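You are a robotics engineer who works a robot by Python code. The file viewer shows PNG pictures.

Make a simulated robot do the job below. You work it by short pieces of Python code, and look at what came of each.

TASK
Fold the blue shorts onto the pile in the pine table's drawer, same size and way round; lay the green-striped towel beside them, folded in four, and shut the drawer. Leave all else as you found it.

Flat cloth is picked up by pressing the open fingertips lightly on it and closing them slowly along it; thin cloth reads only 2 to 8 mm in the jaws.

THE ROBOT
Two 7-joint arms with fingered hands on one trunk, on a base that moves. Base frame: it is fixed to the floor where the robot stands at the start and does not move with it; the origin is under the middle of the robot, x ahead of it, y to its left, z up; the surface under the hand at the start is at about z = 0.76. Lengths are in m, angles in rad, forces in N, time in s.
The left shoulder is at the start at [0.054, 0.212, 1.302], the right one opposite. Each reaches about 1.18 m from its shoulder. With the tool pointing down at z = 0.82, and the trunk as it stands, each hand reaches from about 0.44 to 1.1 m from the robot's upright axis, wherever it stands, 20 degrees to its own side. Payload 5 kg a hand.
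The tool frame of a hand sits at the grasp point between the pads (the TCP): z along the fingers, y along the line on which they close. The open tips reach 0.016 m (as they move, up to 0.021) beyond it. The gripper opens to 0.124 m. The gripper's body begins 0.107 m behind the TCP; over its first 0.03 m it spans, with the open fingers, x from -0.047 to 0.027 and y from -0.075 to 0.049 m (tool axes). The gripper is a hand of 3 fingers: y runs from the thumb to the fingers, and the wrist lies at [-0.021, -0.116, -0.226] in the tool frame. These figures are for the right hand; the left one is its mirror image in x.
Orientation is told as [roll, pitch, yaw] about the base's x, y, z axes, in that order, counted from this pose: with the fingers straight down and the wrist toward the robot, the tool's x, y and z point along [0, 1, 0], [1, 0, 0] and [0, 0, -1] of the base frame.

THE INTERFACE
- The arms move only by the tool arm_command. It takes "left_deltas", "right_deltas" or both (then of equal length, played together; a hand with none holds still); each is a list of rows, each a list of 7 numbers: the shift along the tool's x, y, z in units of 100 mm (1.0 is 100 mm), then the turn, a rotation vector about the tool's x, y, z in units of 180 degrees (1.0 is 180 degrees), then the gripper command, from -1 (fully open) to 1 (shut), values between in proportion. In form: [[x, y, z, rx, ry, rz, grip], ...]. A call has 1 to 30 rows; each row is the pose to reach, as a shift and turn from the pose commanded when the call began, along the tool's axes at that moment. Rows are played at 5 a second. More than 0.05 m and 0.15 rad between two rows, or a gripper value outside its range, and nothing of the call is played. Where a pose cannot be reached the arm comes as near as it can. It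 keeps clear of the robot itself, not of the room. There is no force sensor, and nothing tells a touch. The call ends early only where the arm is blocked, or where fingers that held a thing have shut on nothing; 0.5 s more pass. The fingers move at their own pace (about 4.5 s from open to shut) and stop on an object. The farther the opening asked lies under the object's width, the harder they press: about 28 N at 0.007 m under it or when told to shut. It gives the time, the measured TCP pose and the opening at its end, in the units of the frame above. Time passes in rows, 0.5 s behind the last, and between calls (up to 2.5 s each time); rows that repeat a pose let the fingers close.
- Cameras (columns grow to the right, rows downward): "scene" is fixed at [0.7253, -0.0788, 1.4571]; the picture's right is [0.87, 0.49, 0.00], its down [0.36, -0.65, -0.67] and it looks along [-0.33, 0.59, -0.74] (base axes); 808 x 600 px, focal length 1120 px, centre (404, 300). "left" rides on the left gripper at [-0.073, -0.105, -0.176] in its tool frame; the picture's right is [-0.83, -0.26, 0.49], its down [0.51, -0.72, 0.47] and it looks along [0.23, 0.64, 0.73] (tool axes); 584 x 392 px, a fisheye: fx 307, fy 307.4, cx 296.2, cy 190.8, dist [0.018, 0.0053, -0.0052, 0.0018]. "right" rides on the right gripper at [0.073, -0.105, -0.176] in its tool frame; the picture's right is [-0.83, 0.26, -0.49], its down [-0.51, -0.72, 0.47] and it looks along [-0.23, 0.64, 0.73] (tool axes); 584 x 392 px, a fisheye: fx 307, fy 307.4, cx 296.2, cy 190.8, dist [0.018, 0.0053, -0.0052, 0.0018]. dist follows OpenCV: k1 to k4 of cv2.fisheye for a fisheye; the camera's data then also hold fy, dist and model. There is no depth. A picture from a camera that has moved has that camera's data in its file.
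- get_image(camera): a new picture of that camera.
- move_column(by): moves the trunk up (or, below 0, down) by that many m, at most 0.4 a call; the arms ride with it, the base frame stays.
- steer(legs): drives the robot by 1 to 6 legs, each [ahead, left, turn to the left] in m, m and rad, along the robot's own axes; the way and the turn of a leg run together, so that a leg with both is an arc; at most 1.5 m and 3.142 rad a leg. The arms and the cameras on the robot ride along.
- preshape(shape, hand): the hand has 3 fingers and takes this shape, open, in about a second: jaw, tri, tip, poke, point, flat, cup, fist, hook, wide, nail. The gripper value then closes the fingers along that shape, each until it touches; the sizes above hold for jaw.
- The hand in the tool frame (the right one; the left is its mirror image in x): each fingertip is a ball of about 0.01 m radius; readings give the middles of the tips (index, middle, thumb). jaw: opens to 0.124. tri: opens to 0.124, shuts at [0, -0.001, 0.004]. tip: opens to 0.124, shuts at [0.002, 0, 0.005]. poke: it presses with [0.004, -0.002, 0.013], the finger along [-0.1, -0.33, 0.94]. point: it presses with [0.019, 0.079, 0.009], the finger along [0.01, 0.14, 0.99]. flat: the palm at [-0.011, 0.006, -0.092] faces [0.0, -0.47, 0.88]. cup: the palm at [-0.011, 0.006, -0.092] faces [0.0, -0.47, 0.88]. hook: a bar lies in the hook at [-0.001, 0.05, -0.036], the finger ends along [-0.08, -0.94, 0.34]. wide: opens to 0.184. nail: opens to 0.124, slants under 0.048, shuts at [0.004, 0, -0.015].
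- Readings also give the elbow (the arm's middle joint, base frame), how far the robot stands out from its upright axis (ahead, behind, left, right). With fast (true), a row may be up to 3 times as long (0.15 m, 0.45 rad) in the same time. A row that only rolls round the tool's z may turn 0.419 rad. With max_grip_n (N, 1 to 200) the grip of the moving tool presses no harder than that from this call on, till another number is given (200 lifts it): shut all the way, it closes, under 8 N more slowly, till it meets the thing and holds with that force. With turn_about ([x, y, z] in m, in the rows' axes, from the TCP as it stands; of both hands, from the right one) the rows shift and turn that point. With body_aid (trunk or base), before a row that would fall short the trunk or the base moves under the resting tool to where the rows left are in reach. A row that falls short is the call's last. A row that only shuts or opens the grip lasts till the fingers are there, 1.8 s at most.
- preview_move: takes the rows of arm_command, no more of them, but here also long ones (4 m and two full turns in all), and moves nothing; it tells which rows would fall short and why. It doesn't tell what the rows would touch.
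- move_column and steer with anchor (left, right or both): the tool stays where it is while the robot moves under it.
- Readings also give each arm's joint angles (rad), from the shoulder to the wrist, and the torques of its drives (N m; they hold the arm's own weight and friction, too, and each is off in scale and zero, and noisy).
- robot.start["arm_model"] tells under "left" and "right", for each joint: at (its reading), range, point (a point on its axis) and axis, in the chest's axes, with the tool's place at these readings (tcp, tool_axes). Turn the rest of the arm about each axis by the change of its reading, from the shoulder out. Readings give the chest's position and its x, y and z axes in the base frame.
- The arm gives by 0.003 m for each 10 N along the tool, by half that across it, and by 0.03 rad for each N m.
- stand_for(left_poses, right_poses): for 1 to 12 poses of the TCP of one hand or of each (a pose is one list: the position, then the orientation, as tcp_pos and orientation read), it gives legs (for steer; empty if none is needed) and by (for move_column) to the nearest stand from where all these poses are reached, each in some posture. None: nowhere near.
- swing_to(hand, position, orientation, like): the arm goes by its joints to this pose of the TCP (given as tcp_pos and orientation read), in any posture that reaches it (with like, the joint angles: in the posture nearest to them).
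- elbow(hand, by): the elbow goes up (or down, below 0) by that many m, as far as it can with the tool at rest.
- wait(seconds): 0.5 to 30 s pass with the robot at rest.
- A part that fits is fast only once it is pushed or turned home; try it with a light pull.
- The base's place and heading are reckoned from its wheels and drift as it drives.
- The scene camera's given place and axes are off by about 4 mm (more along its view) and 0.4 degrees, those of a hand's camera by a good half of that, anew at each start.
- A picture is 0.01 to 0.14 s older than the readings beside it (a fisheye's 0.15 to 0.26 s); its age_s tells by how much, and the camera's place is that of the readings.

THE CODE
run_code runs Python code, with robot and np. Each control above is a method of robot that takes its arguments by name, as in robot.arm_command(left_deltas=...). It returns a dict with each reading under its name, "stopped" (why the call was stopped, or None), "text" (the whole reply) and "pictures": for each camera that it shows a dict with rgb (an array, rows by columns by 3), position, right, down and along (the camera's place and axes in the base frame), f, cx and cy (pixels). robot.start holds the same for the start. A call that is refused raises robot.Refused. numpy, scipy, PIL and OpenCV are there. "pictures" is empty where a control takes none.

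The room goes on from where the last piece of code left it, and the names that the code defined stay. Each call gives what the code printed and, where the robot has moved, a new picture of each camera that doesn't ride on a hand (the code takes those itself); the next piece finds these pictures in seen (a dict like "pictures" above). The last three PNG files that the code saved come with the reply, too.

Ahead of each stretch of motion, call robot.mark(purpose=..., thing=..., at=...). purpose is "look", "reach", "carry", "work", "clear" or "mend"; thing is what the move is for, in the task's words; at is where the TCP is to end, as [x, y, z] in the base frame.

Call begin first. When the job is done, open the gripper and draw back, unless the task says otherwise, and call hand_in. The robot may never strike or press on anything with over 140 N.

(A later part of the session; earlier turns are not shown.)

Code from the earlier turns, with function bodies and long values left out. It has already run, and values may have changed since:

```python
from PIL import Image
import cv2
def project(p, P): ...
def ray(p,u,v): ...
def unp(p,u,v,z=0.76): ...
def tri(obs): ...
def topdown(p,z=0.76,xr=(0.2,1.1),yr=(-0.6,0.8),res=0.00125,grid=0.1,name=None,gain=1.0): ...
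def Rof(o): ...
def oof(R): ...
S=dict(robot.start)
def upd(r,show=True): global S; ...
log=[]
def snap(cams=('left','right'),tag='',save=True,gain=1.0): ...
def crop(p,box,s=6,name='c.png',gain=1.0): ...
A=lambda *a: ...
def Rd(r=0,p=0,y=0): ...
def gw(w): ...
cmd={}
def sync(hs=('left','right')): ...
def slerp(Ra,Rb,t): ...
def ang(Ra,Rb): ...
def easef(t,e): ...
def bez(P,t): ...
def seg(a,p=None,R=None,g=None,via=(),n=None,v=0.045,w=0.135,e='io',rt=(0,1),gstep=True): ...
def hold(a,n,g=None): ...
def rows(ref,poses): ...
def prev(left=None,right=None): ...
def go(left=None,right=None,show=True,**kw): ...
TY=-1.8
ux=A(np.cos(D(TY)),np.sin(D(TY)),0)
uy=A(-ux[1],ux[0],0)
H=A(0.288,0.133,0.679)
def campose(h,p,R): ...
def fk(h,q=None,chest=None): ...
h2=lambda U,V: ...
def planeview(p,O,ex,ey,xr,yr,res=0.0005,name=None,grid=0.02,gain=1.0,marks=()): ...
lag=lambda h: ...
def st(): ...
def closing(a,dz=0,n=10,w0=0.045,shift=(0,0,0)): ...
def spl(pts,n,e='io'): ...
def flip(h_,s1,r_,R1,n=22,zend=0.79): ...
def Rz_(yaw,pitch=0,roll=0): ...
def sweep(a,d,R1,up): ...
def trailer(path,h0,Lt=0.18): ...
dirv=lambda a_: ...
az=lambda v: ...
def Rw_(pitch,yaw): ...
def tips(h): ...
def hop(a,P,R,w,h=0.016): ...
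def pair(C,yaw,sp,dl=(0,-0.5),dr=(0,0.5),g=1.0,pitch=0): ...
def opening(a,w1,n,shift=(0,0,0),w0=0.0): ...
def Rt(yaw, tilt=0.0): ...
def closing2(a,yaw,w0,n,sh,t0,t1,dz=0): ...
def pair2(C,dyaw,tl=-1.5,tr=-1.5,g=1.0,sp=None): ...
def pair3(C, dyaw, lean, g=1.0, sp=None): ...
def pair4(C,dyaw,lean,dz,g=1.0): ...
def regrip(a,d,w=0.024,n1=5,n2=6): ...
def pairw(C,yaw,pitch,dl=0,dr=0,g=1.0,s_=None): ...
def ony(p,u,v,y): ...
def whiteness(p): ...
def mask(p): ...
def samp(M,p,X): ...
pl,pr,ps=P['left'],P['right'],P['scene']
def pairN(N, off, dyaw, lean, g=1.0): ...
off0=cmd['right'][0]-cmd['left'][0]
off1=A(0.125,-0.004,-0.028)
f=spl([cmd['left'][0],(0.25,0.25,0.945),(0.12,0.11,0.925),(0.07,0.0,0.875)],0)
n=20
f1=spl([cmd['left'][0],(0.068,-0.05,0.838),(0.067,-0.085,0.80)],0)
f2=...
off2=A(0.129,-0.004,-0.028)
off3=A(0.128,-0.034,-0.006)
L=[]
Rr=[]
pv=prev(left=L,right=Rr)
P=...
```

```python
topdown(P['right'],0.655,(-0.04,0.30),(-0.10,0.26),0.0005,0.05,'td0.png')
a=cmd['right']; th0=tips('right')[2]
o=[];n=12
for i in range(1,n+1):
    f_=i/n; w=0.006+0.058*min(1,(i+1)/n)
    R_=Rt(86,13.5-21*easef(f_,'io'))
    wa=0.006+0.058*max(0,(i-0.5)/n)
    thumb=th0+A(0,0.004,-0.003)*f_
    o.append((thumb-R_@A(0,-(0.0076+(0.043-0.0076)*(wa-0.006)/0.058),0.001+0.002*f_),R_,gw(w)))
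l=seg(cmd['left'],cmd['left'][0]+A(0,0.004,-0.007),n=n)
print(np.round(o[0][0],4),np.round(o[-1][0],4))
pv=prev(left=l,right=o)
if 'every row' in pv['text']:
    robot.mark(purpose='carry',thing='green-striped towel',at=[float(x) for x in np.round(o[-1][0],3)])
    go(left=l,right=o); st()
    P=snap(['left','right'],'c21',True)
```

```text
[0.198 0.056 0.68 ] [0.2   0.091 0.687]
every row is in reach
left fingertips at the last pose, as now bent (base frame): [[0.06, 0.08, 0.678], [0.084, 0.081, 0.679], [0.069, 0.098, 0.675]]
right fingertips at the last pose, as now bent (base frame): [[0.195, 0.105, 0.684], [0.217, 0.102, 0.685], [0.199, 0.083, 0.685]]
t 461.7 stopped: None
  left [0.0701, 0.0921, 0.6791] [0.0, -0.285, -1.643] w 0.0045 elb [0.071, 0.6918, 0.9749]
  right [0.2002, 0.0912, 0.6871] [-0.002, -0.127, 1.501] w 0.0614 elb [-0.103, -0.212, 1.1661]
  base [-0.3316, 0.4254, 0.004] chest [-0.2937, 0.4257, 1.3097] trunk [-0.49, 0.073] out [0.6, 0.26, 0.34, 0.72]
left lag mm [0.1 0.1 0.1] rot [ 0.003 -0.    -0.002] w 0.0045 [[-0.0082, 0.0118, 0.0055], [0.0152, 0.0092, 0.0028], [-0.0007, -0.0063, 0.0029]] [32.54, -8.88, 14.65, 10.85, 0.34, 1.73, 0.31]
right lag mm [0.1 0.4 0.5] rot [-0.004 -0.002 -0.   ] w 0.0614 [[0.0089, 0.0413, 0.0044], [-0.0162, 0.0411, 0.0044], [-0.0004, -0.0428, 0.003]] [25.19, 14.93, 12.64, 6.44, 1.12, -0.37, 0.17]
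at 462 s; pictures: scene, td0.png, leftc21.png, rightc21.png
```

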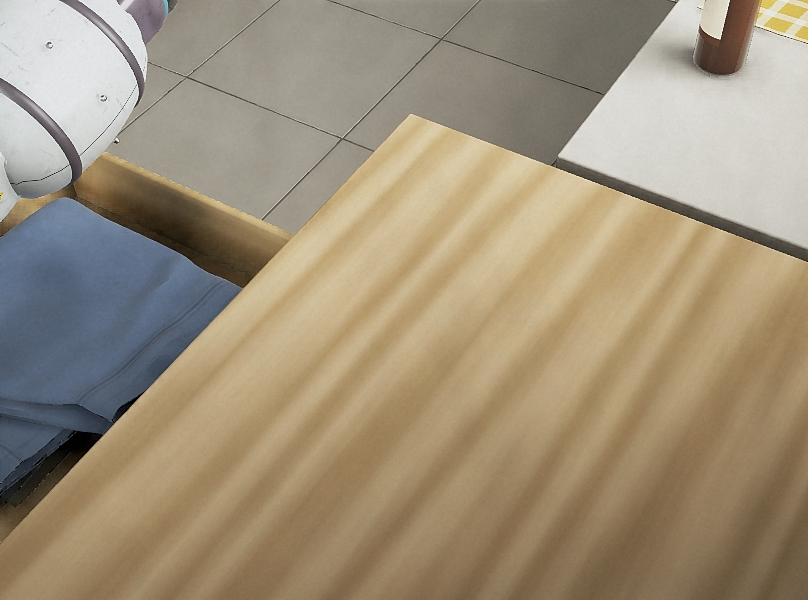

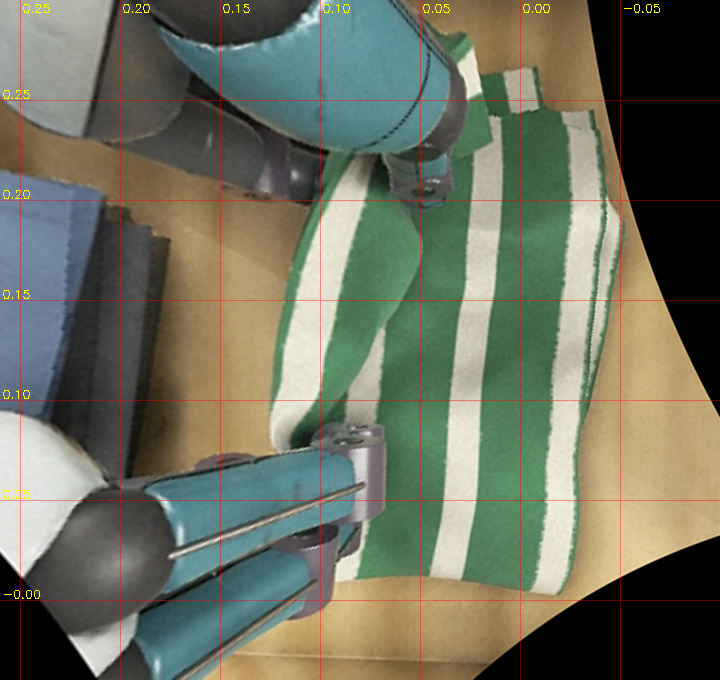

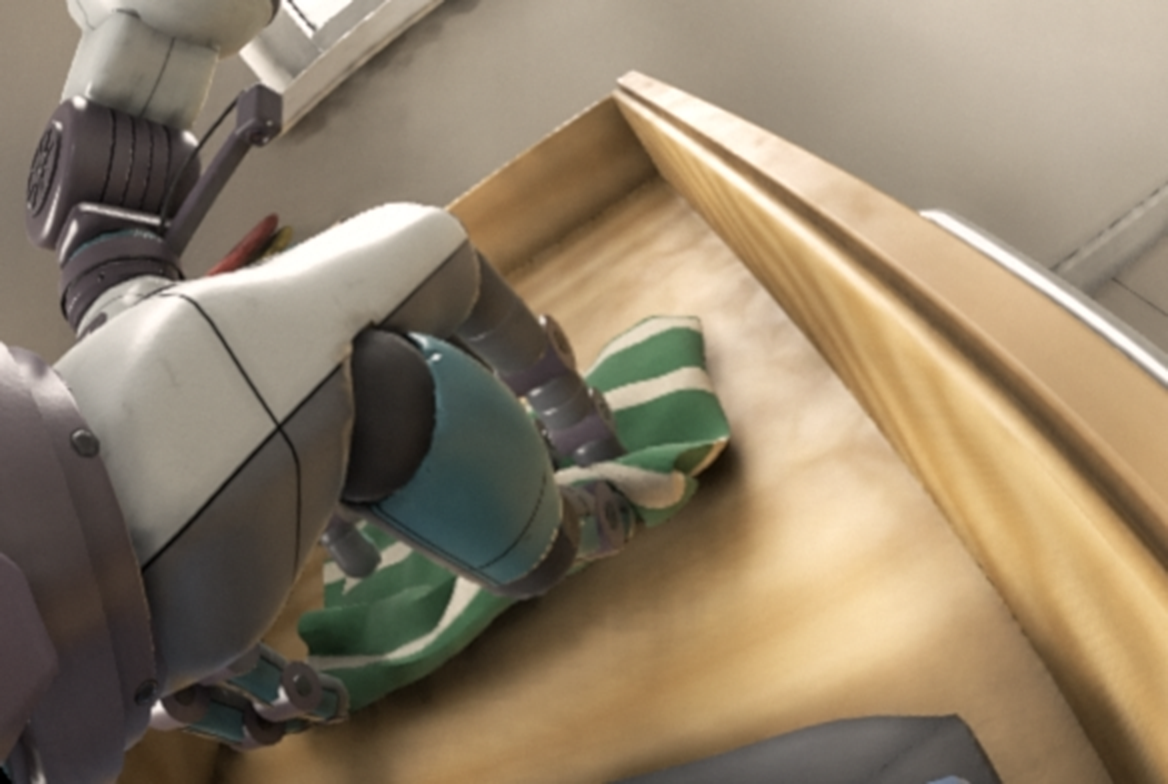

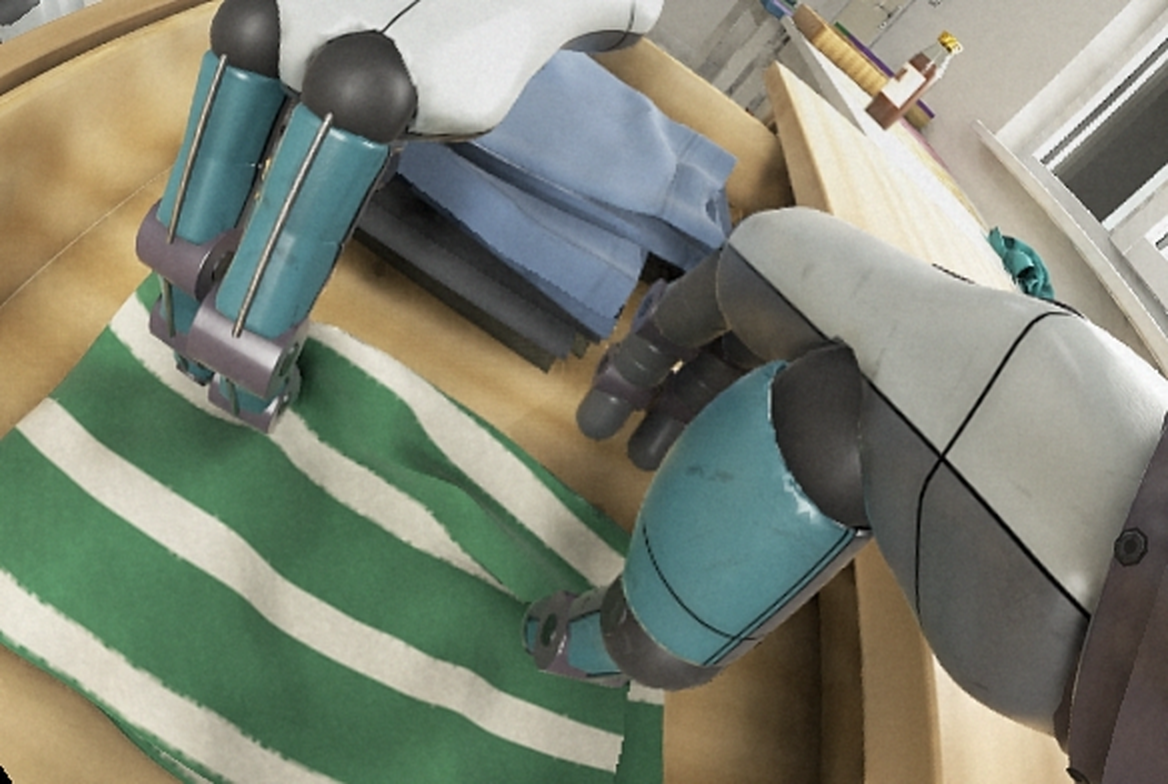

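```python
a=cmd['left']; tp=tips('left'); fg0=(tp[0]+tp[1])/2
o=[];n=9
for i in range(1,n+1):
    f_=i/n; w=0.004+0.044*min(1,(i+1)/n)
    R_=Rt(-94,-16.5+18*easef(f_,'io'))
    wa=0.044*max(0,(i-0.5)/n)
    fg=fg0+A(0,0.008,-0.002)*f_
    o.append((fg-R_@A(0.0035,0.0105+wa/2,0.004),R_,gw(w)))
o+=seg(o[-1],A(0.085,0.15,0.83),Rt(-85,0),gw(0.048),via=[o[-1][0]+A(0,0,0.08)],n=9)
b=cmd['right']
r=seg(b,A(0.17,0.04,0.83),Rt(70,3),b[2],via=[b[0]+A(0,0,0.09)],n=14,rt=(0.4,1))
print(np.round(o[0][0],4),np.round(o[n-1][0],4))
pv=prev(left=o,right=r)
if 'every row' in pv['text']:
    robot.mark(purpose='clear',thing='green-striped towel',at=[0.085,0.15,0.83])
    go(left=o,right=r); st()
    P=snap(['left','right'],'c22',True)
    a_=topdown(P['left'],0.657,(-0.05,0.31),(-0.10,0.26),0.0005,0.05)
    b_=topdown(P['right'],0.657,(-0.05,0.31),(-0.10,0.26),0.0005,0.05)
    Image.fromarray(np.hstack([a_,b_])).save('td.png')
```

```text
[0.07  0.094 0.679] [0.071 0.12  0.681]
every row is in reach
left fingertips at the last pose, as now bent (base frame): [[0.077, 0.137, 0.825], [0.1, 0.142, 0.827], [0.083, 0.157, 0.828]]
right fingertips at the last pose, as now bent (base frame): [[0.175, 0.082, 0.824], [0.199, 0.073, 0.824], [0.155, 0.0, 0.83]]
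t 465.8 stopped: None
  left [0.0847, 0.1497, 0.8304] [0.0, 0.0, -1.483] w 0.0462 elb [0.1211, 0.7091, 1.041]
  right [0.1701, 0.0398, 0.8299] [0.0, 0.047, 1.22] w 0.0616 elb [-0.193, -0.2571, 1.2589]
  base [-0.3316, 0.4254, 0.004] chest [-0.2939, 0.4257, 1.3097] trunk [-0.49, 0.073] out [0.56, 0.26, 0.35, 0.76]
left lag mm [-0.3 -0.3  0.4] rot [ 0.    -0.     0.001] w 0.0462 [[-0.0094, 0.0342, 0.0053], [0.0162, 0.0324, 0.0049], [0.0013, -0.0343, 0.0034]] [35.82, -6.64, 15.93, 8.02, 0.22, 1.49, 0.21]
right lag mm [ 0.1 -0.2 -0.1] rot [ 0.005 -0.002 -0.002] w 0.0616 [[0.0089, 0.0413, 0.0044], [-0.0162, 0.0411, 0.0044], [-0.0004, -0.0428, 0.003]] [20.11, 11.68, 14.57, 5.2, 0.93, 0.2, 0.0]
at 466 s; pictures: scene, leftc22.png, rightc22.png, td.png
```

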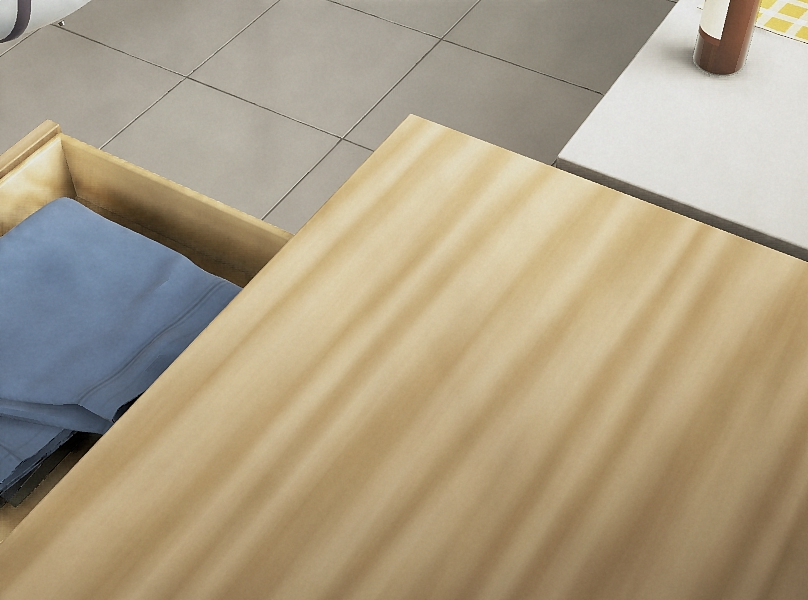

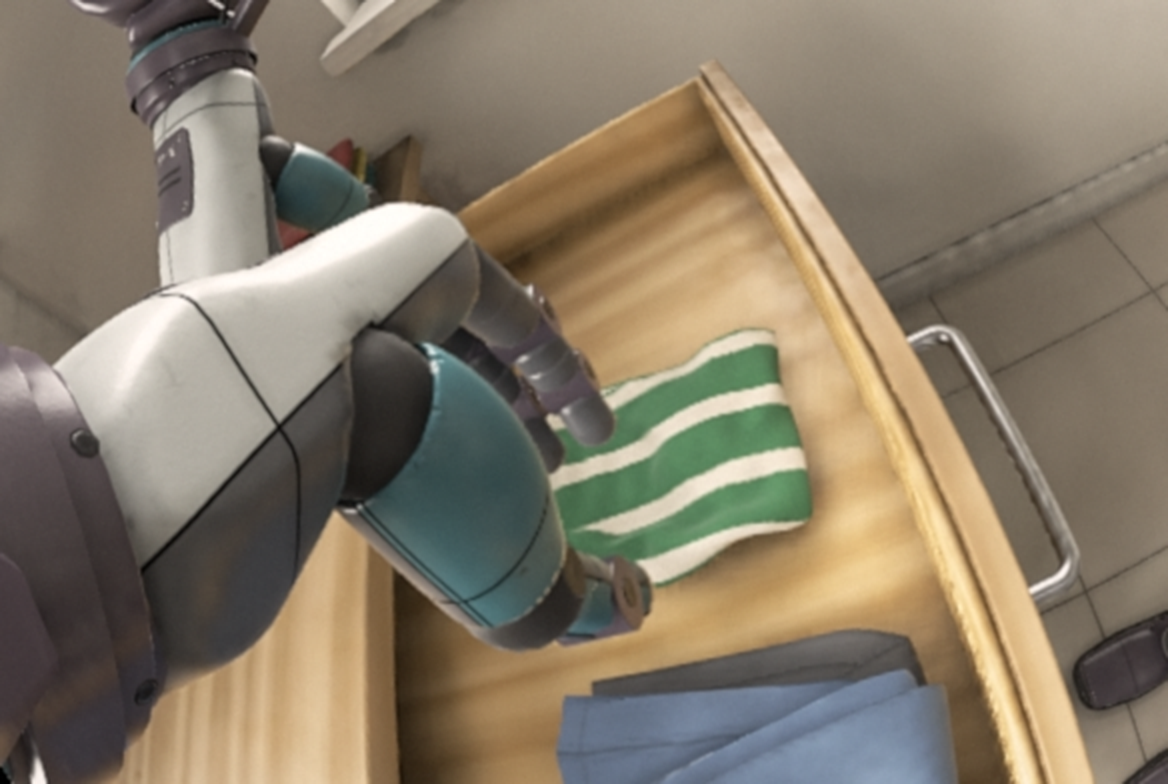

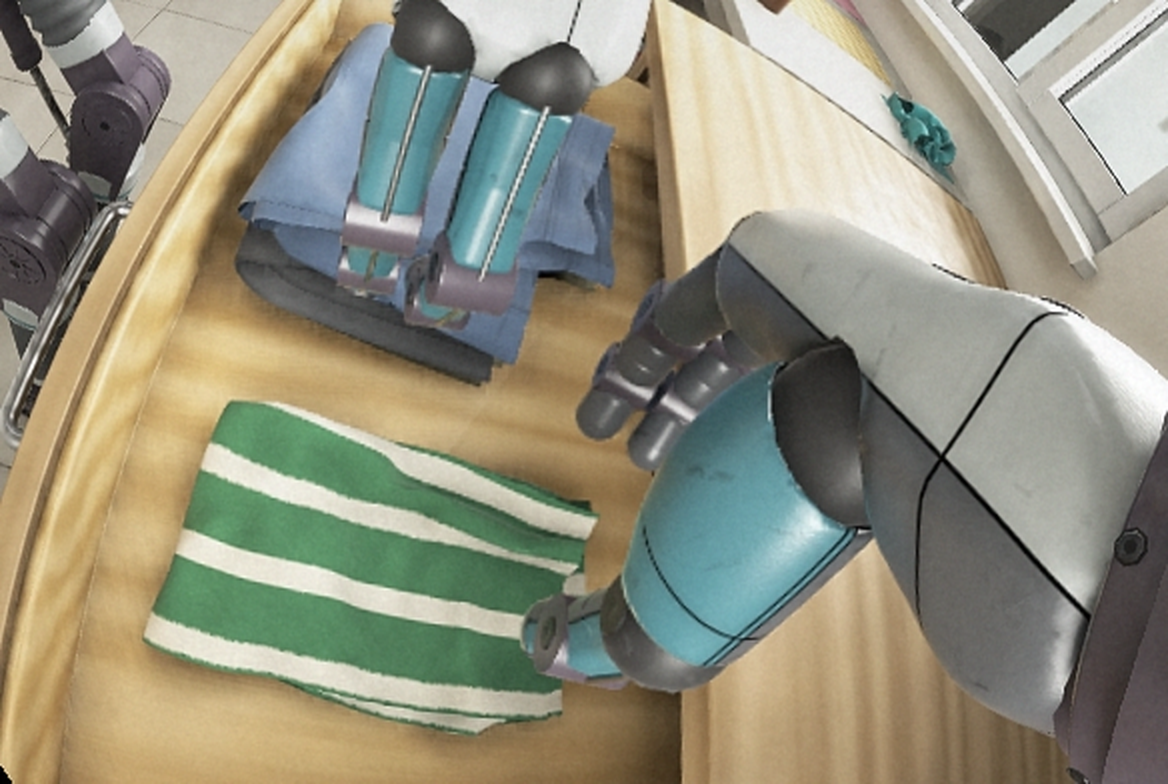

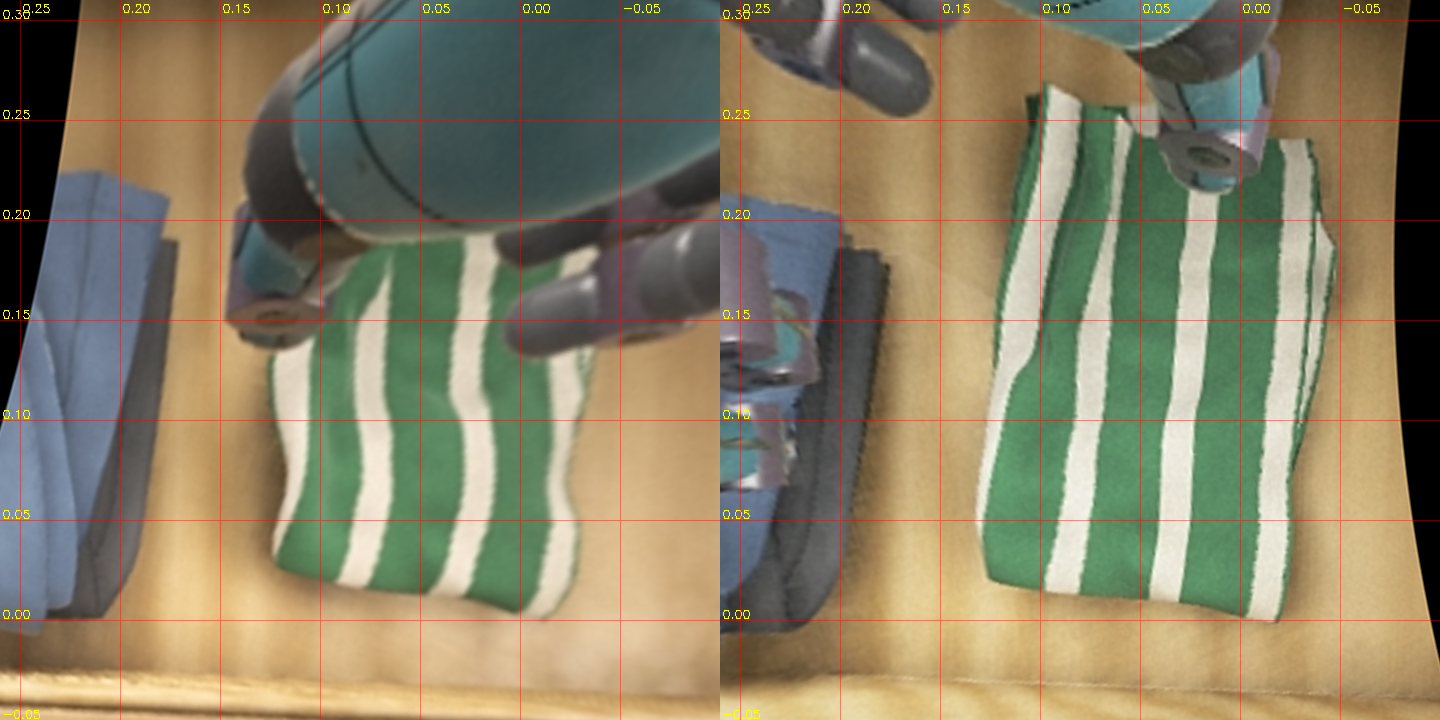

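```python
pl,pr=P['left'],P['right']; ps=robot.get_image(camera='scene')['pictures']['scene']
for nm,a,b in [('towel near s3',(801,457),(204,455)),('towel near s2',(783,392),(179,543)),('towel corner',(772,333),(145,638)),('towel crease corner',(808,517),(230,404)),('shorts leg corner',(566,697),(514,360)),('shorts near corner',(944,687),(238,209)),('shorts top near',(910,672),(247,221))]:
    print(nm,tri([(pl,*h2(*a)),(pr,*h2(*b))]))
print('shorts far-left corner',tri([(ps,243,288),(pr,*h2(613,127))]))
print('shorts near-left corner',tri([(ps,68,197),(pr,*h2(383,24))]))
sc=[(t,o['scene']) for t,o in log if 'scene' in o]
print([t for t,_ in sc])
old=dict(sc)
ims=[old[k]['rgb'][150:560,0:300] for k in ('c9','c19')]+[ps['rgb'][150:560,0:300]]
Image.fromarray(cv2.resize(np.hstack(ims),None,fx=1.6,fy=1.6,interpolation=cv2.INTER_CUBIC)).save('c.png')
crop(pr,(60,0,330,380),3,'c2.png',1.15)
```

```text
towel near s3 (array([0.017, 0.087, 0.665]), [0.0017702187676752682, 0.0017702187676752763])
towel near s2 (array([0.012, 0.037, 0.659]), [0.0008181862240945084, 0.0008181862240945246])
towel corner (array([ 0.   , -0.017,  0.65 ]), [0.0013533772447771762, 0.0013533772447771868])
towel crease corner (array([0.025, 0.122, 0.662]), [0.003291589959537627, 0.0032915899595376413])
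shorts leg corner (array([0.191, 0.183, 0.688]), [0.00044938061205271394, 0.00044938061205274115])
shorts near corner (array([-0.008,  0.243,  0.688]), [0.0018355941005517868, 0.0018355941005517757])
shorts top near (array([0.004, 0.229, 0.696]), [0.002888942044533108, 0.0028889420445331274])
shorts far-left corner (array([0.263, 0.451, 0.71 ]), [0.002783367219144895, 0.002783367219144889])
shorts near-left corner (array([0.034, 0.476, 0.706]), [0.00204195108546991, 0.002041951085469791])
['44', '46', 'p48', '57', '83', 'c0', 'c1', 'c2', 'c3', 'c4', 'c5', 'c6', 'c7', 'c8', 'c9', 'c10', 'c11', 'c12', 'c13', 'c14', 'c15', 'c16', 'c17', 'c18', 'c19', 'c20']
at 466 s; pictures: c.png, c2.png
```

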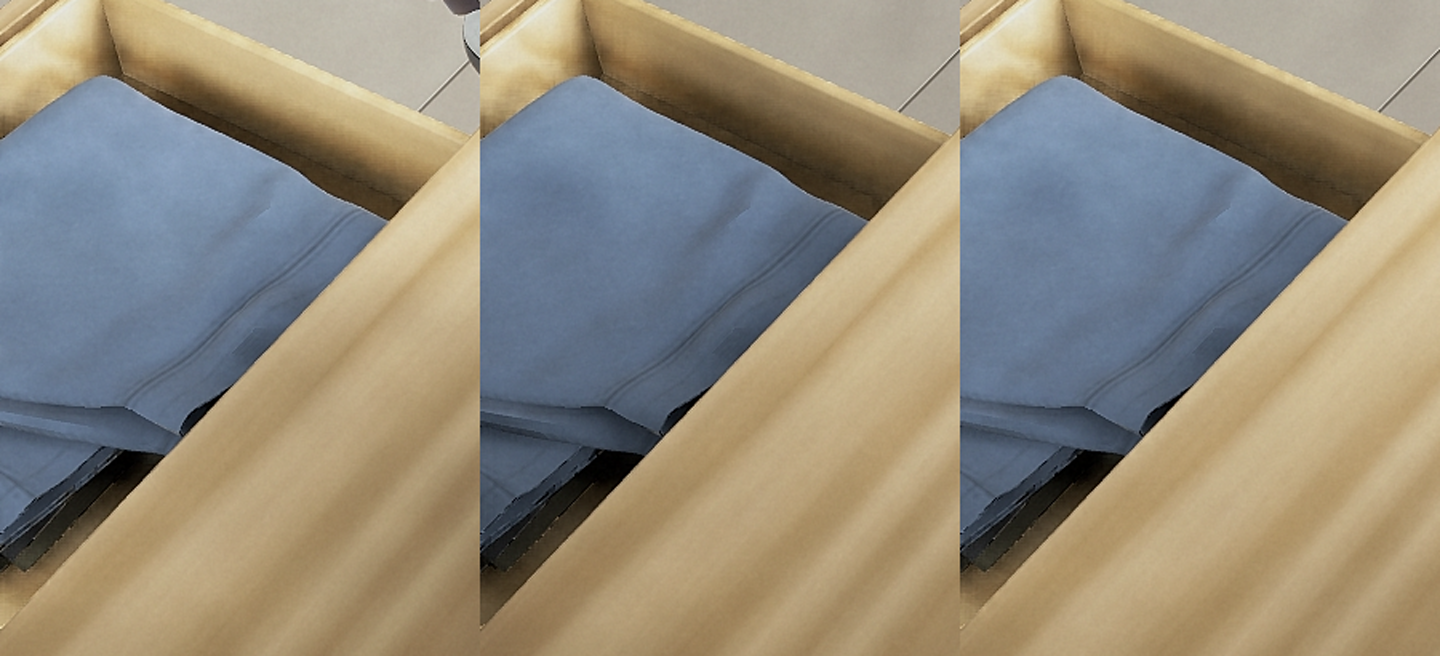

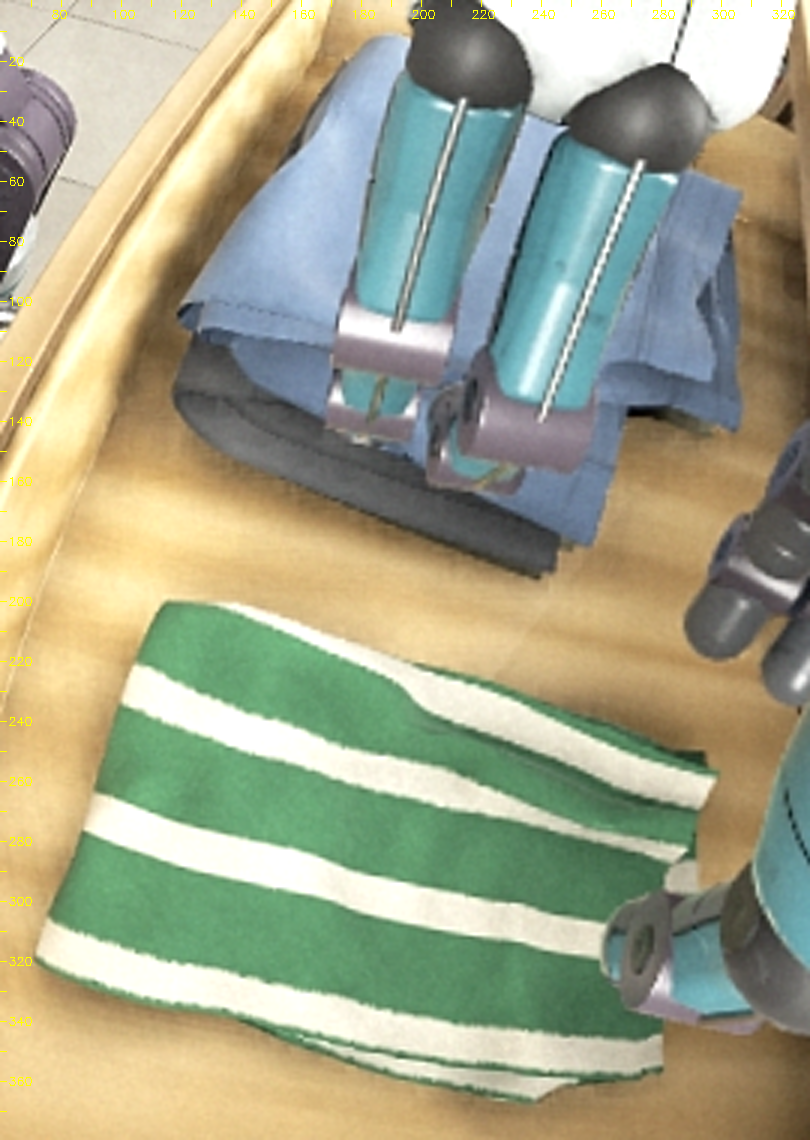

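```python
def stripes(p,z=0.66):
    xs=np.arange(0.02,0.2,0.01); ys=np.arange(-0.06,0.15,0.0005)
    X=np.stack(np.broadcast_arrays(xs[:,None],ys[None,:],z),-1)
    M=samp(mask(p),p,X)
    return xs,ys,M
def centres(p,z):
    xs,ys,M=stripes(p,z); out={}
    for x,row in zip(xs,M):
        b=np.nan_to_num(row)>0.5; e=np.flatnonzero(np.diff(b.astype(int)))
        out[round(x,2)]=[(round(float(ys[e[i]]),4),'r' if b[e[i]+1] else 'f') for i in range(len(e))]
    return out
cl,cr=centres(pl,0.66),centres(pr,0.66)
Lp,Rp=np.array(pl['position']),np.array(pr['position'])
print(Lp,Rp)
for x in cl:
    res=[]
    for y,t in cr[x]:
        if not -0.03<y<0.11: continue
        m=[yl for yl,tl in cl[x] if tl==t and abs(yl-y)<0.024]
        if m:
            yl=min(m,key=lambda v:abs(v-y))
            kl=(Lp[1]-yl)/(Lp[2]-0.66); kr=(Rp[1]-y)/(Rp[2]-0.66)
            h_=(y-yl)/(kl-kr); res.append('%.3f:%.3f'%(y+kr*h_,0.66+h_))
    print(x,res)
crop(pl,(270,150,430,310),6,'c.png',1.15)
o20=dict(log)['c20']; o21=dict(log)['c21']
crop(o21['left'],(270,140,390,290),6,'c2.png',1.25)
crop(pr,(60,280,300,385),5,'c3.png',1.15)
```

```text
[0.003 0.248 1.006] [ 0.069 -0.025  1.01 ]
0.02 ['-0.005:0.659', '0.027:0.664', '0.045:0.660', '0.077:0.665']
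0.03 ['-0.007:0.660', '0.025:0.665', '0.043:0.664', '0.074:0.666', '0.093:0.666']
0.04 ['-0.008:0.661', '0.024:0.668', '0.041:0.664', '0.072:0.667', '0.091:0.666']
0.05 ['-0.009:0.662', '0.022:0.670', '0.040:0.667', '0.071:0.669', '0.089:0.665']
0.06 ['-0.009:0.660', '0.021:0.672', '0.039:0.669', '0.069:0.669', '0.087:0.665']
0.07 ['-0.009:0.659', '0.021:0.672', '0.038:0.670', '0.068:0.669', '0.085:0.666']
0.08 ['-0.010:0.660', '0.020:0.672', '0.038:0.670', '0.068:0.667', '0.085:0.666']
0.09 ['-0.030:0.636', '-0.011:0.661', '0.021:0.671', '0.037:0.669', '0.067:0.667', '0.084:0.663']
0.1 ['-0.012:0.659', '0.020:0.669', '0.037:0.664', '0.066:0.663', '0.083:0.657']
0.11 ['-0.012:0.658', '0.019:0.664', '0.036:0.654', '0.066:0.659', '0.084:0.654']
0.12 ['-0.014:0.654', '0.018:0.658', '0.035:0.654', '0.066:0.657', '0.084:0.653']
0.13 ['-0.015:0.630', '0.017:0.657', '0.035:0.654', '0.066:0.657', '0.083:0.654', '0.103:0.659']
0.14 ['0.016:0.657', '0.034:0.654', '0.064:0.656', '0.083:0.652', '0.101:0.656']
0.15 ['0.015:0.659', '0.033:0.656', '0.063:0.656', '0.081:0.652', '0.096:0.664']
0.16 ['-0.017:0.627', '0.014:0.659', '0.032:0.656', '0.063:0.657', '0.077:0.659', '0.094:0.665']
0.17 ['-0.018:0.652', '0.013:0.661', '0.031:0.656', '0.063:0.657', '0.073:0.663', '0.091:0.670']
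0.18 ['0.031:0.658', '0.067:0.636', '0.087:0.676']
0.19 ['0.122:0.629']
at 466 s; pictures: c.png, c2.png, c3.png
```

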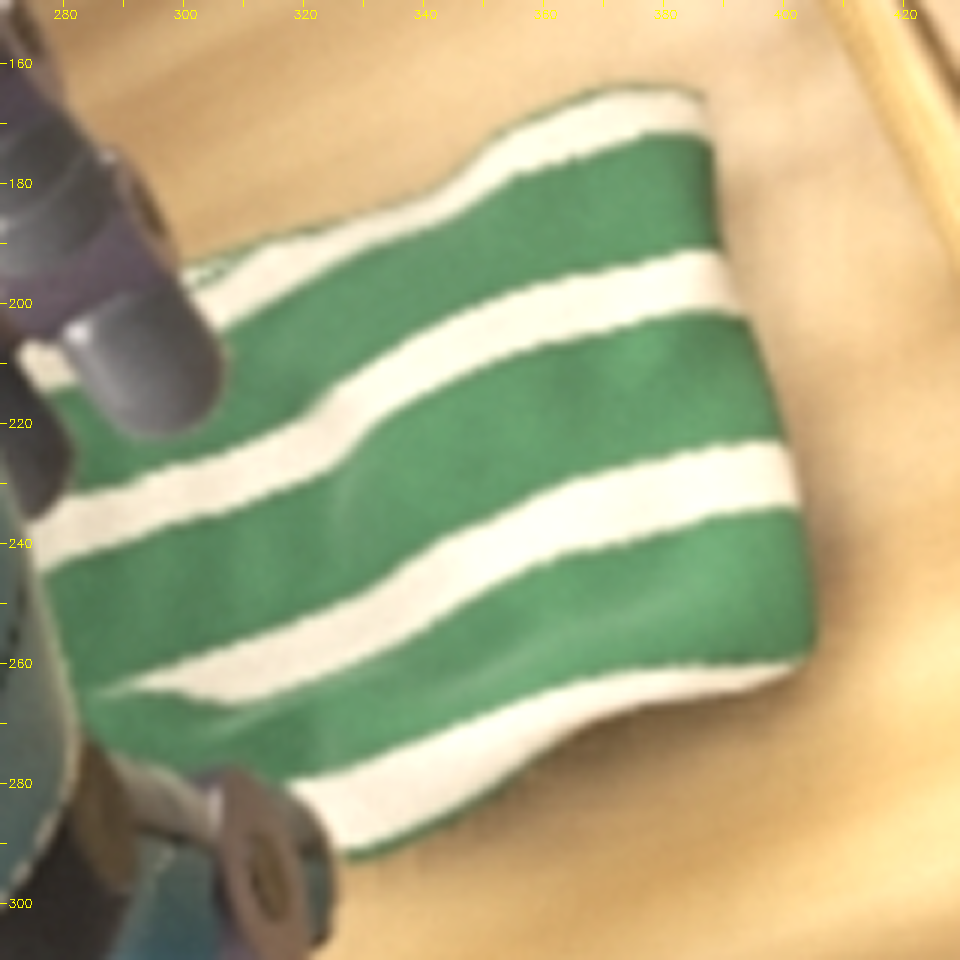

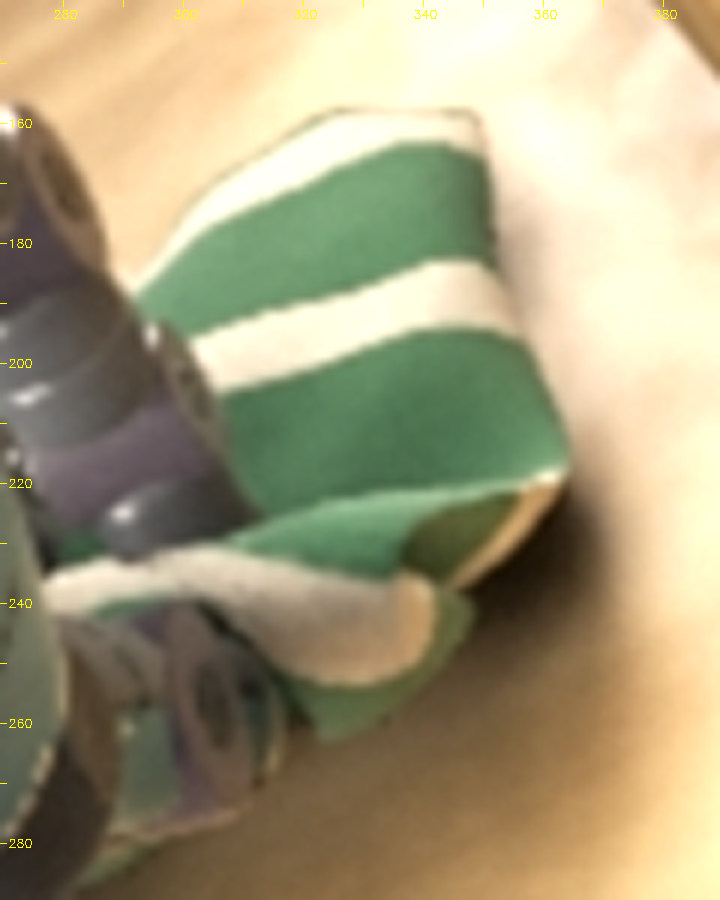

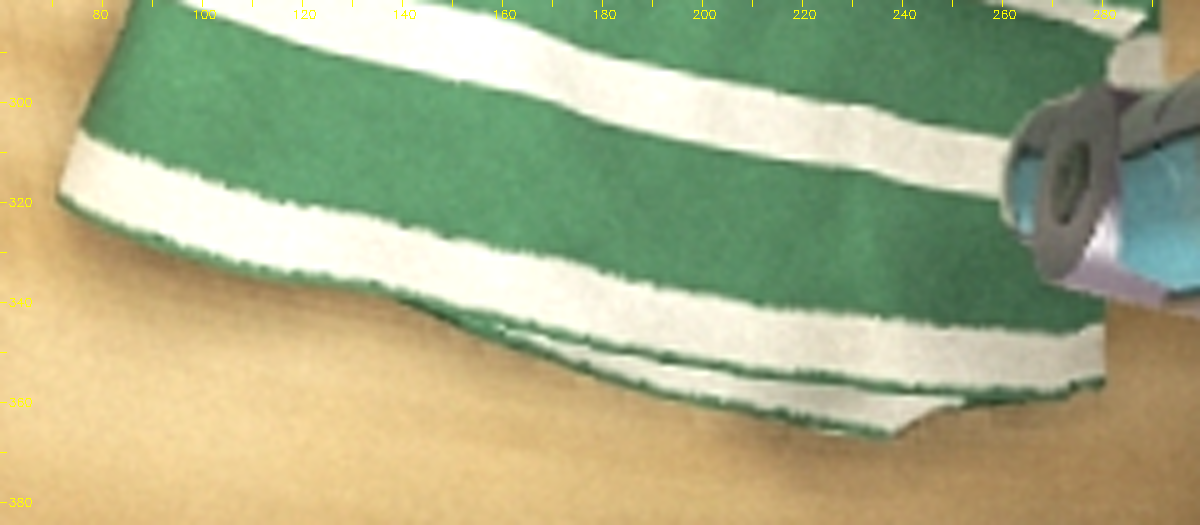

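```python
print('handle R bend',np.round(unp(pl,*h2(945,332),0.679),3),'L bend',np.round(unp(pl,*h2(1072,568),0.679),3))
print('handle R foot',np.round(unp(pl,*h2(910,341),0.679),3))
for uv in [(716,62),(860,262),(960,430),(1035,595),(1090,770)]:
    print('front outer top edge',np.round(unp(pl,*h2(*uv),0.727),3))
print(ux,uy,H,TY)
print([ (k,S[k]) for k in S if 'joint angles' in k or 'joint_angles' in k])
print({h:[j['range'] for j in robot.start['arm_model'][h]['joints']] if 'joints' in robot.start['arm_model'][h] else list(robot.start['arm_model'][h].keys()) for h in ('right',)})
topdown(pl,0.727,(-0.2,0.1),(-0.3,0.35),0.0006,0.05,'td.png')
# preview of candidate push poses
for yy in (-0.03,):
    a=cmd['right']
    s1=seg(a,A(-0.105,yy,0.80),Rw_(-35,5),1.0,n=10)
    s2=seg(s1[-1],A(-0.09,yy,0.675),Rw_(-45,-1.8),1.0,n=5)
    s3=seg(s2[-1],A(0.30,yy-0.012,0.665),Rw_(-78,-1.8),1.0,n=15)
    prev(right=s1+s2+s3)
```

```text
handle R bend [-0.094  0.064  0.679] L bend [-0.089  0.218  0.679]
handle R foot [-0.072  0.058  0.679]
front outer top edge [-0.074 -0.251  0.727]
front outer top edge [-0.063  0.025  0.727]
front outer top edge [-0.06   0.141  0.727]
front outer top edge [-0.056  0.225  0.727]
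front outer top edge [-0.05   0.303  0.727]
[ 1.    -0.031  0.   ] [0.031 1.    0.   ] [0.288 0.133 0.679] -1.8
[('left_joint angles', [1.351, 0.225, -1.574, 1.943, 0.843, -1.019, 0.248]), ('right_joint angles', [1.47, 1.45, -1.621, 1.976, 1.841, -0.698, -0.977])]
{'right': ['at', 'range', 'point', 'axis', 'slides', 'tcp', 'tool_axes']}
every row is in reach
right fingertips at the last pose, as now bent (base frame): [[0.313, -0.034, 0.705], [0.313, -0.059, 0.704], [0.294, -0.04, 0.623]]
at 466 s; pictures: scene, td.png
```

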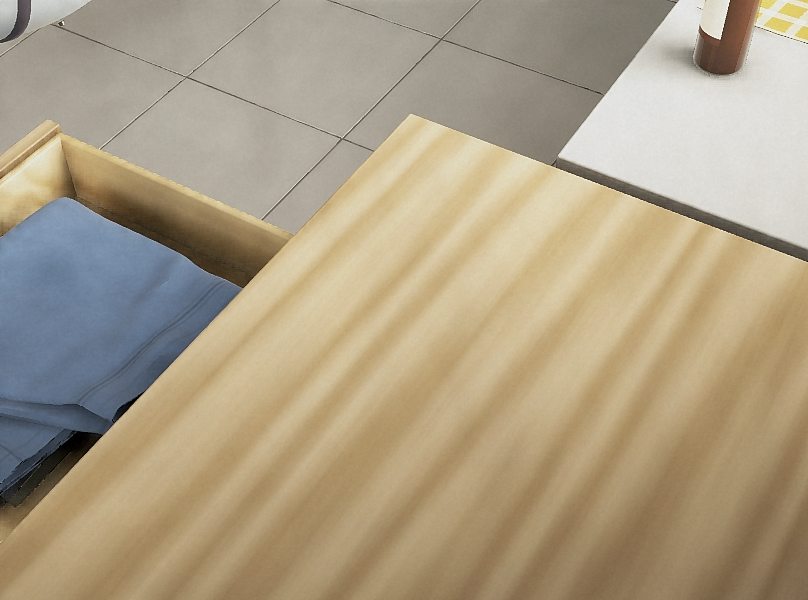

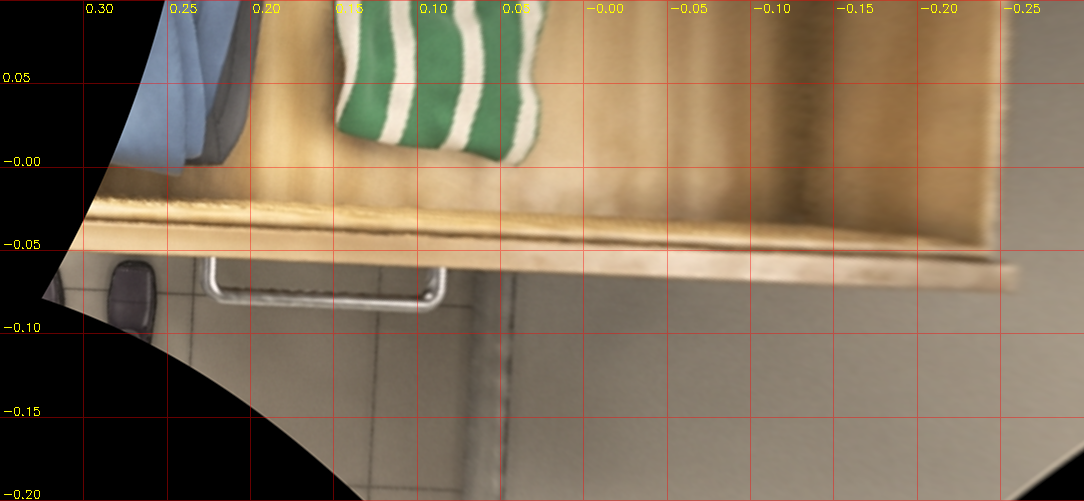

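```python
a=cmd['right']
f=spl([a[0],(0.05,0.015,0.825),(-0.07,-0.003,0.795),(-0.108,-0.005,0.73),(-0.098,-0.005,0.674)],0)
n=20; r=[]
R1=Rw_(-45,-1.8)
for i in range(1,n+1):
    e=easef(i/n,'io'); r.append((f(e),slerp(a[1],R1,min(1,e/0.85)),1.0))
l=seg(cmd['left'],A(0.12,0.52,0.98),Rt(-35,0),-1.0,via=[A(0.09,0.25,0.95)],n=n)
q=[a]+r; print(max(ang(x[1],y[1]) for x,y in zip(q[:-1],q[1:])),max(np.linalg.norm(x[0]-y[0]) for x,y in zip(q[:-1],q[1:])))
def pushpose(s):   # s: travel of the TCP along ux from the start of the push
    pit=-45-30*min(1,s/0.30)
    return (A(-0.098,-0.005,0.674-0.008*min(1,s/0.3))+ux*s,Rw_(pit,-1.8),1.0)
pv=prev(left=l,right=r)
pv2=prev(right=r[1::2]+[pushpose(s) for s in np.linspace(0.03,0.41,15)])
if 'every row' in pv['text'] and 'every row' in pv2['text']:
    robot.mark(purpose='reach',thing="pine table's drawer",at=[-0.098,-0.005,0.674])
    go(left=l,right=r); st()
    P=snap(['left','right'],'c23',True)
```

```text
0.11045818695248341 0.02479803455272386
left hand would fall short: row 15, 16, 17, 18, 19, 20 (row 15: joint 4 at its end (1 is at the shoulder); short by 0.006 m and 0.017 rad; the last pose is in reach with the trunk moved by 0.05 m; with body_aid the robot looks for a place from which the rows are in reach)
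left fingertips at the last pose, as now bent (base frame): [[0.142, 0.493, 0.975], [0.156, 0.514, 0.975], [0.092, 0.54, 0.976]]
right fingertips at the last pose, as now bent (base frame): [[-0.065, 0.003, 0.7], [-0.066, -0.022, 0.7], [-0.126, -0.003, 0.642]]
every row is in reach
right fingertips at the last pose, as now bent (base frame): [[0.327, -0.01, 0.705], [0.327, -0.035, 0.704], [0.304, -0.016, 0.624]]
at 466 s; pictures: scene
```

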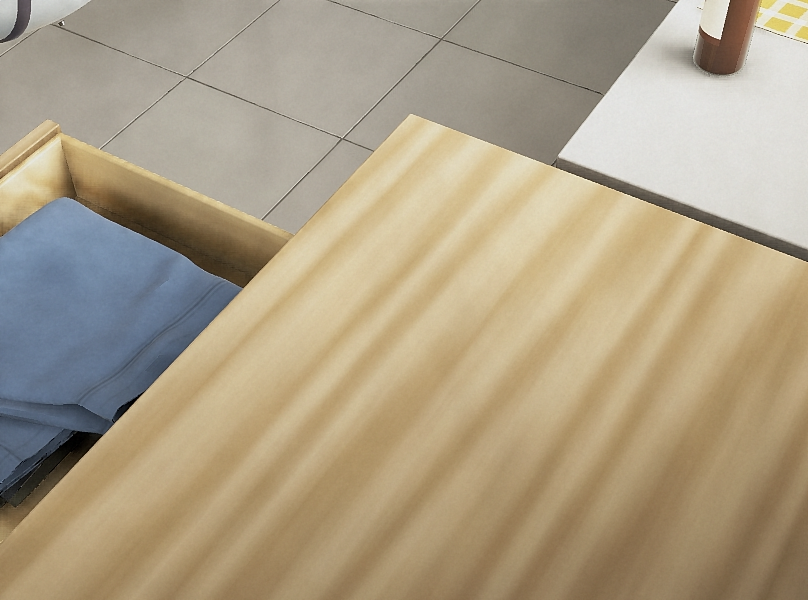

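```python
l=seg(cmd['left'],A(0.12,0.42,0.89),Rt(-50,0),-1.0,via=[A(0.09,0.25,0.885)],n=n)
pv=prev(left=l,right=r)
if 'every row' in pv['text']:
    robot.mark(purpose='reach',thing="pine table's drawer",at=[-0.098,-0.005,0.674])
    go(left=l,right=r); st()
    P=snap(['left','right'],'c23',True)
```

```text
every row is in reach
left fingertips at the last pose, as now bent (base frame): [[0.135, 0.388, 0.885], [0.153, 0.405, 0.885], [0.099, 0.447, 0.886]]
right fingertips at the last pose, as now bent (base frame): [[-0.065, 0.003, 0.7], [-0.066, -0.022, 0.7], [-0.126, -0.003, 0.642]]
t 473.9 stopped: None
  left [0.1196, 0.4202, 0.8904] [-0.003, -0.002, -0.874] w 0.1171 elb [0.006, 0.9621, 1.0868]
  right [-0.0977, -0.0048, 0.6742] [0.029, -0.784, -0.044] w 0.0 elb [-0.637, 0.206, 0.987]
  base [-0.3316, 0.4254, 0.004] chest [-0.2937, 0.4257, 1.3092] trunk [-0.49, 0.073] out [0.53, 0.4, 0.62, 0.52]
left lag mm [-0.4  0.2  0.4] rot [-0.003  0.001 -0.001] w 0.1171 [[-0.0093, 0.066, 0.0045], [0.0162, 0.0704, 0.0049], [0.0003, -0.0722, 0.0018]] [27.95, 6.27, 13.77, 8.34, -0.63, 1.27, 0.17]
right lag mm [0.3 0.2 0.2] rot [-0.002  0.001 -0.001] w 0.0 [[0.0094, 0.0054, 0.0048], [-0.0145, 0.0044, 0.004], [0.0005, -0.0085, 0.0029]] [-17.75, 4.66, 6.7, 18.11, 1.17, -1.01, 0.28]
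at 475 s; pictures: scene, leftc23.png, rightc23.png
```

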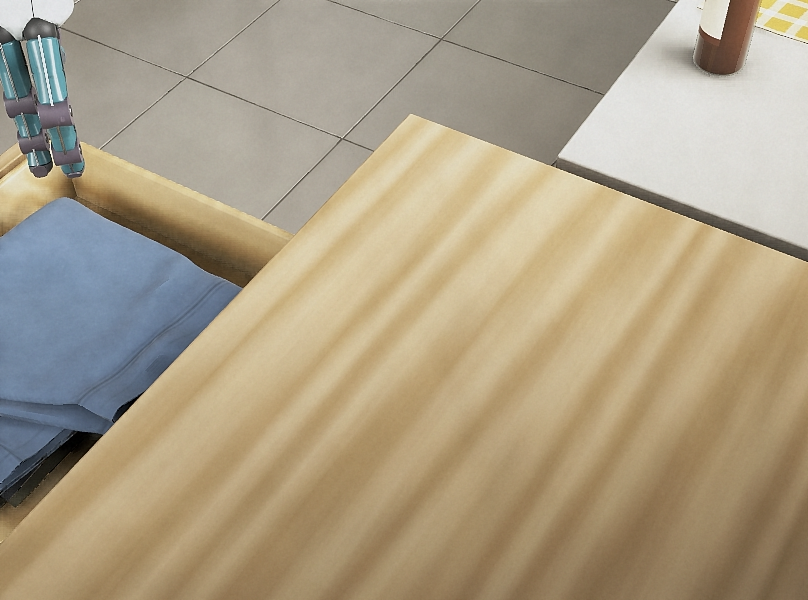

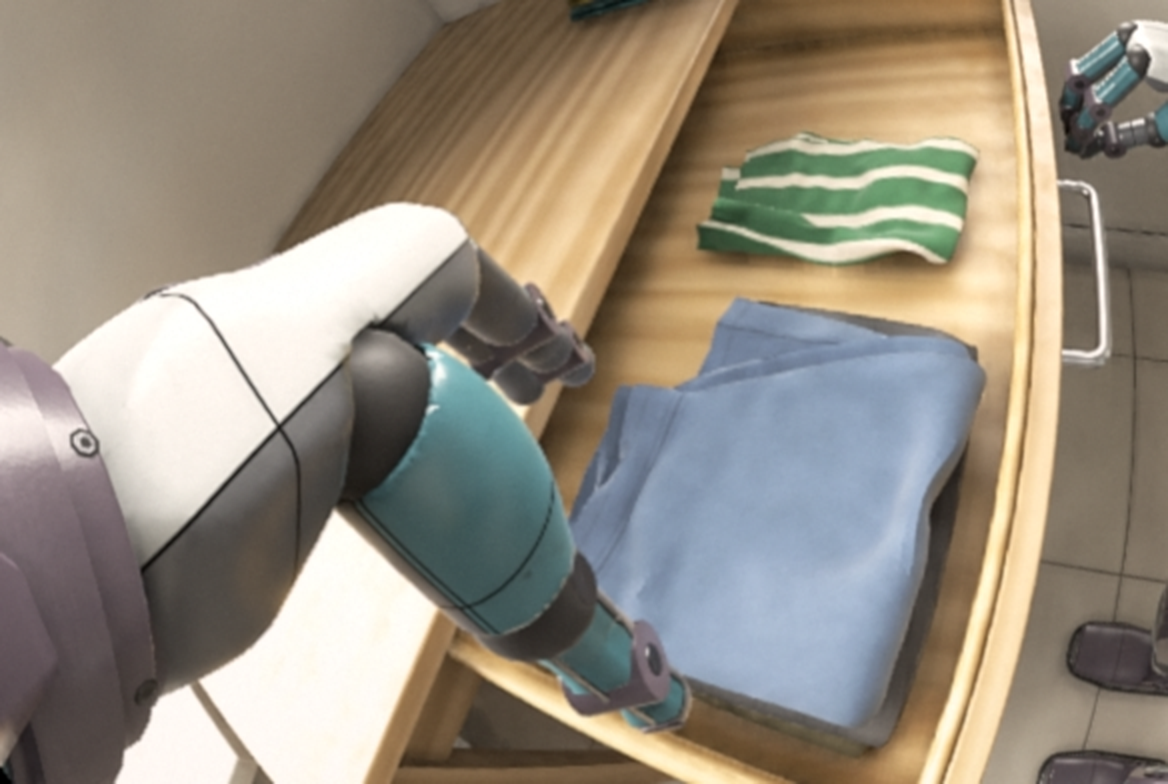

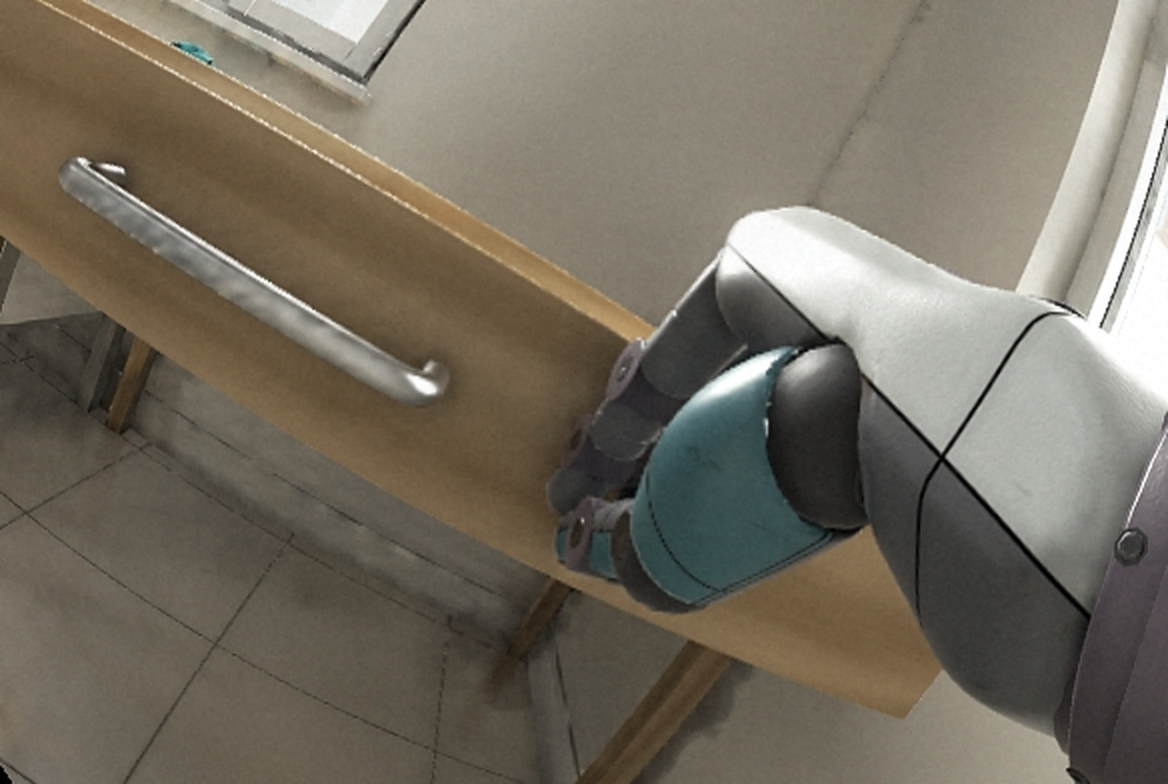

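```python
crop(P['left'],(335,50,505,150),7,'c.png',1.1)
topdown(P['left'],0.69,(-0.08,0.32),(-0.12,0.56),0.0006,0.05,'td.png')
pr=P['right']
def onx(p,u,v,x):
    d=ray(p,u,v); o=np.array(p['position']); d=np.array(d).reshape(-1)[-3:]; return o+d*(x-o[0])/d[0]
print('front lower edge',np.round(onx(pr,*h2(480,545),-0.063),3),'upper',np.round(onx(pr,*h2(560,292),-0.063),3))
print('handle foot',tri([(pr,*h2(432,368)),(P['left'],*h2(1058,184))]))
```

```text
front lower edge [-0.063  0.017  0.628] upper [-0.063  0.041  0.732]
handle foot (array([-0.064,  0.067,  0.684]), [0.0013496607297725696, 0.0013496607297725678])
at 475 s; pictures: c.png, td.png
```

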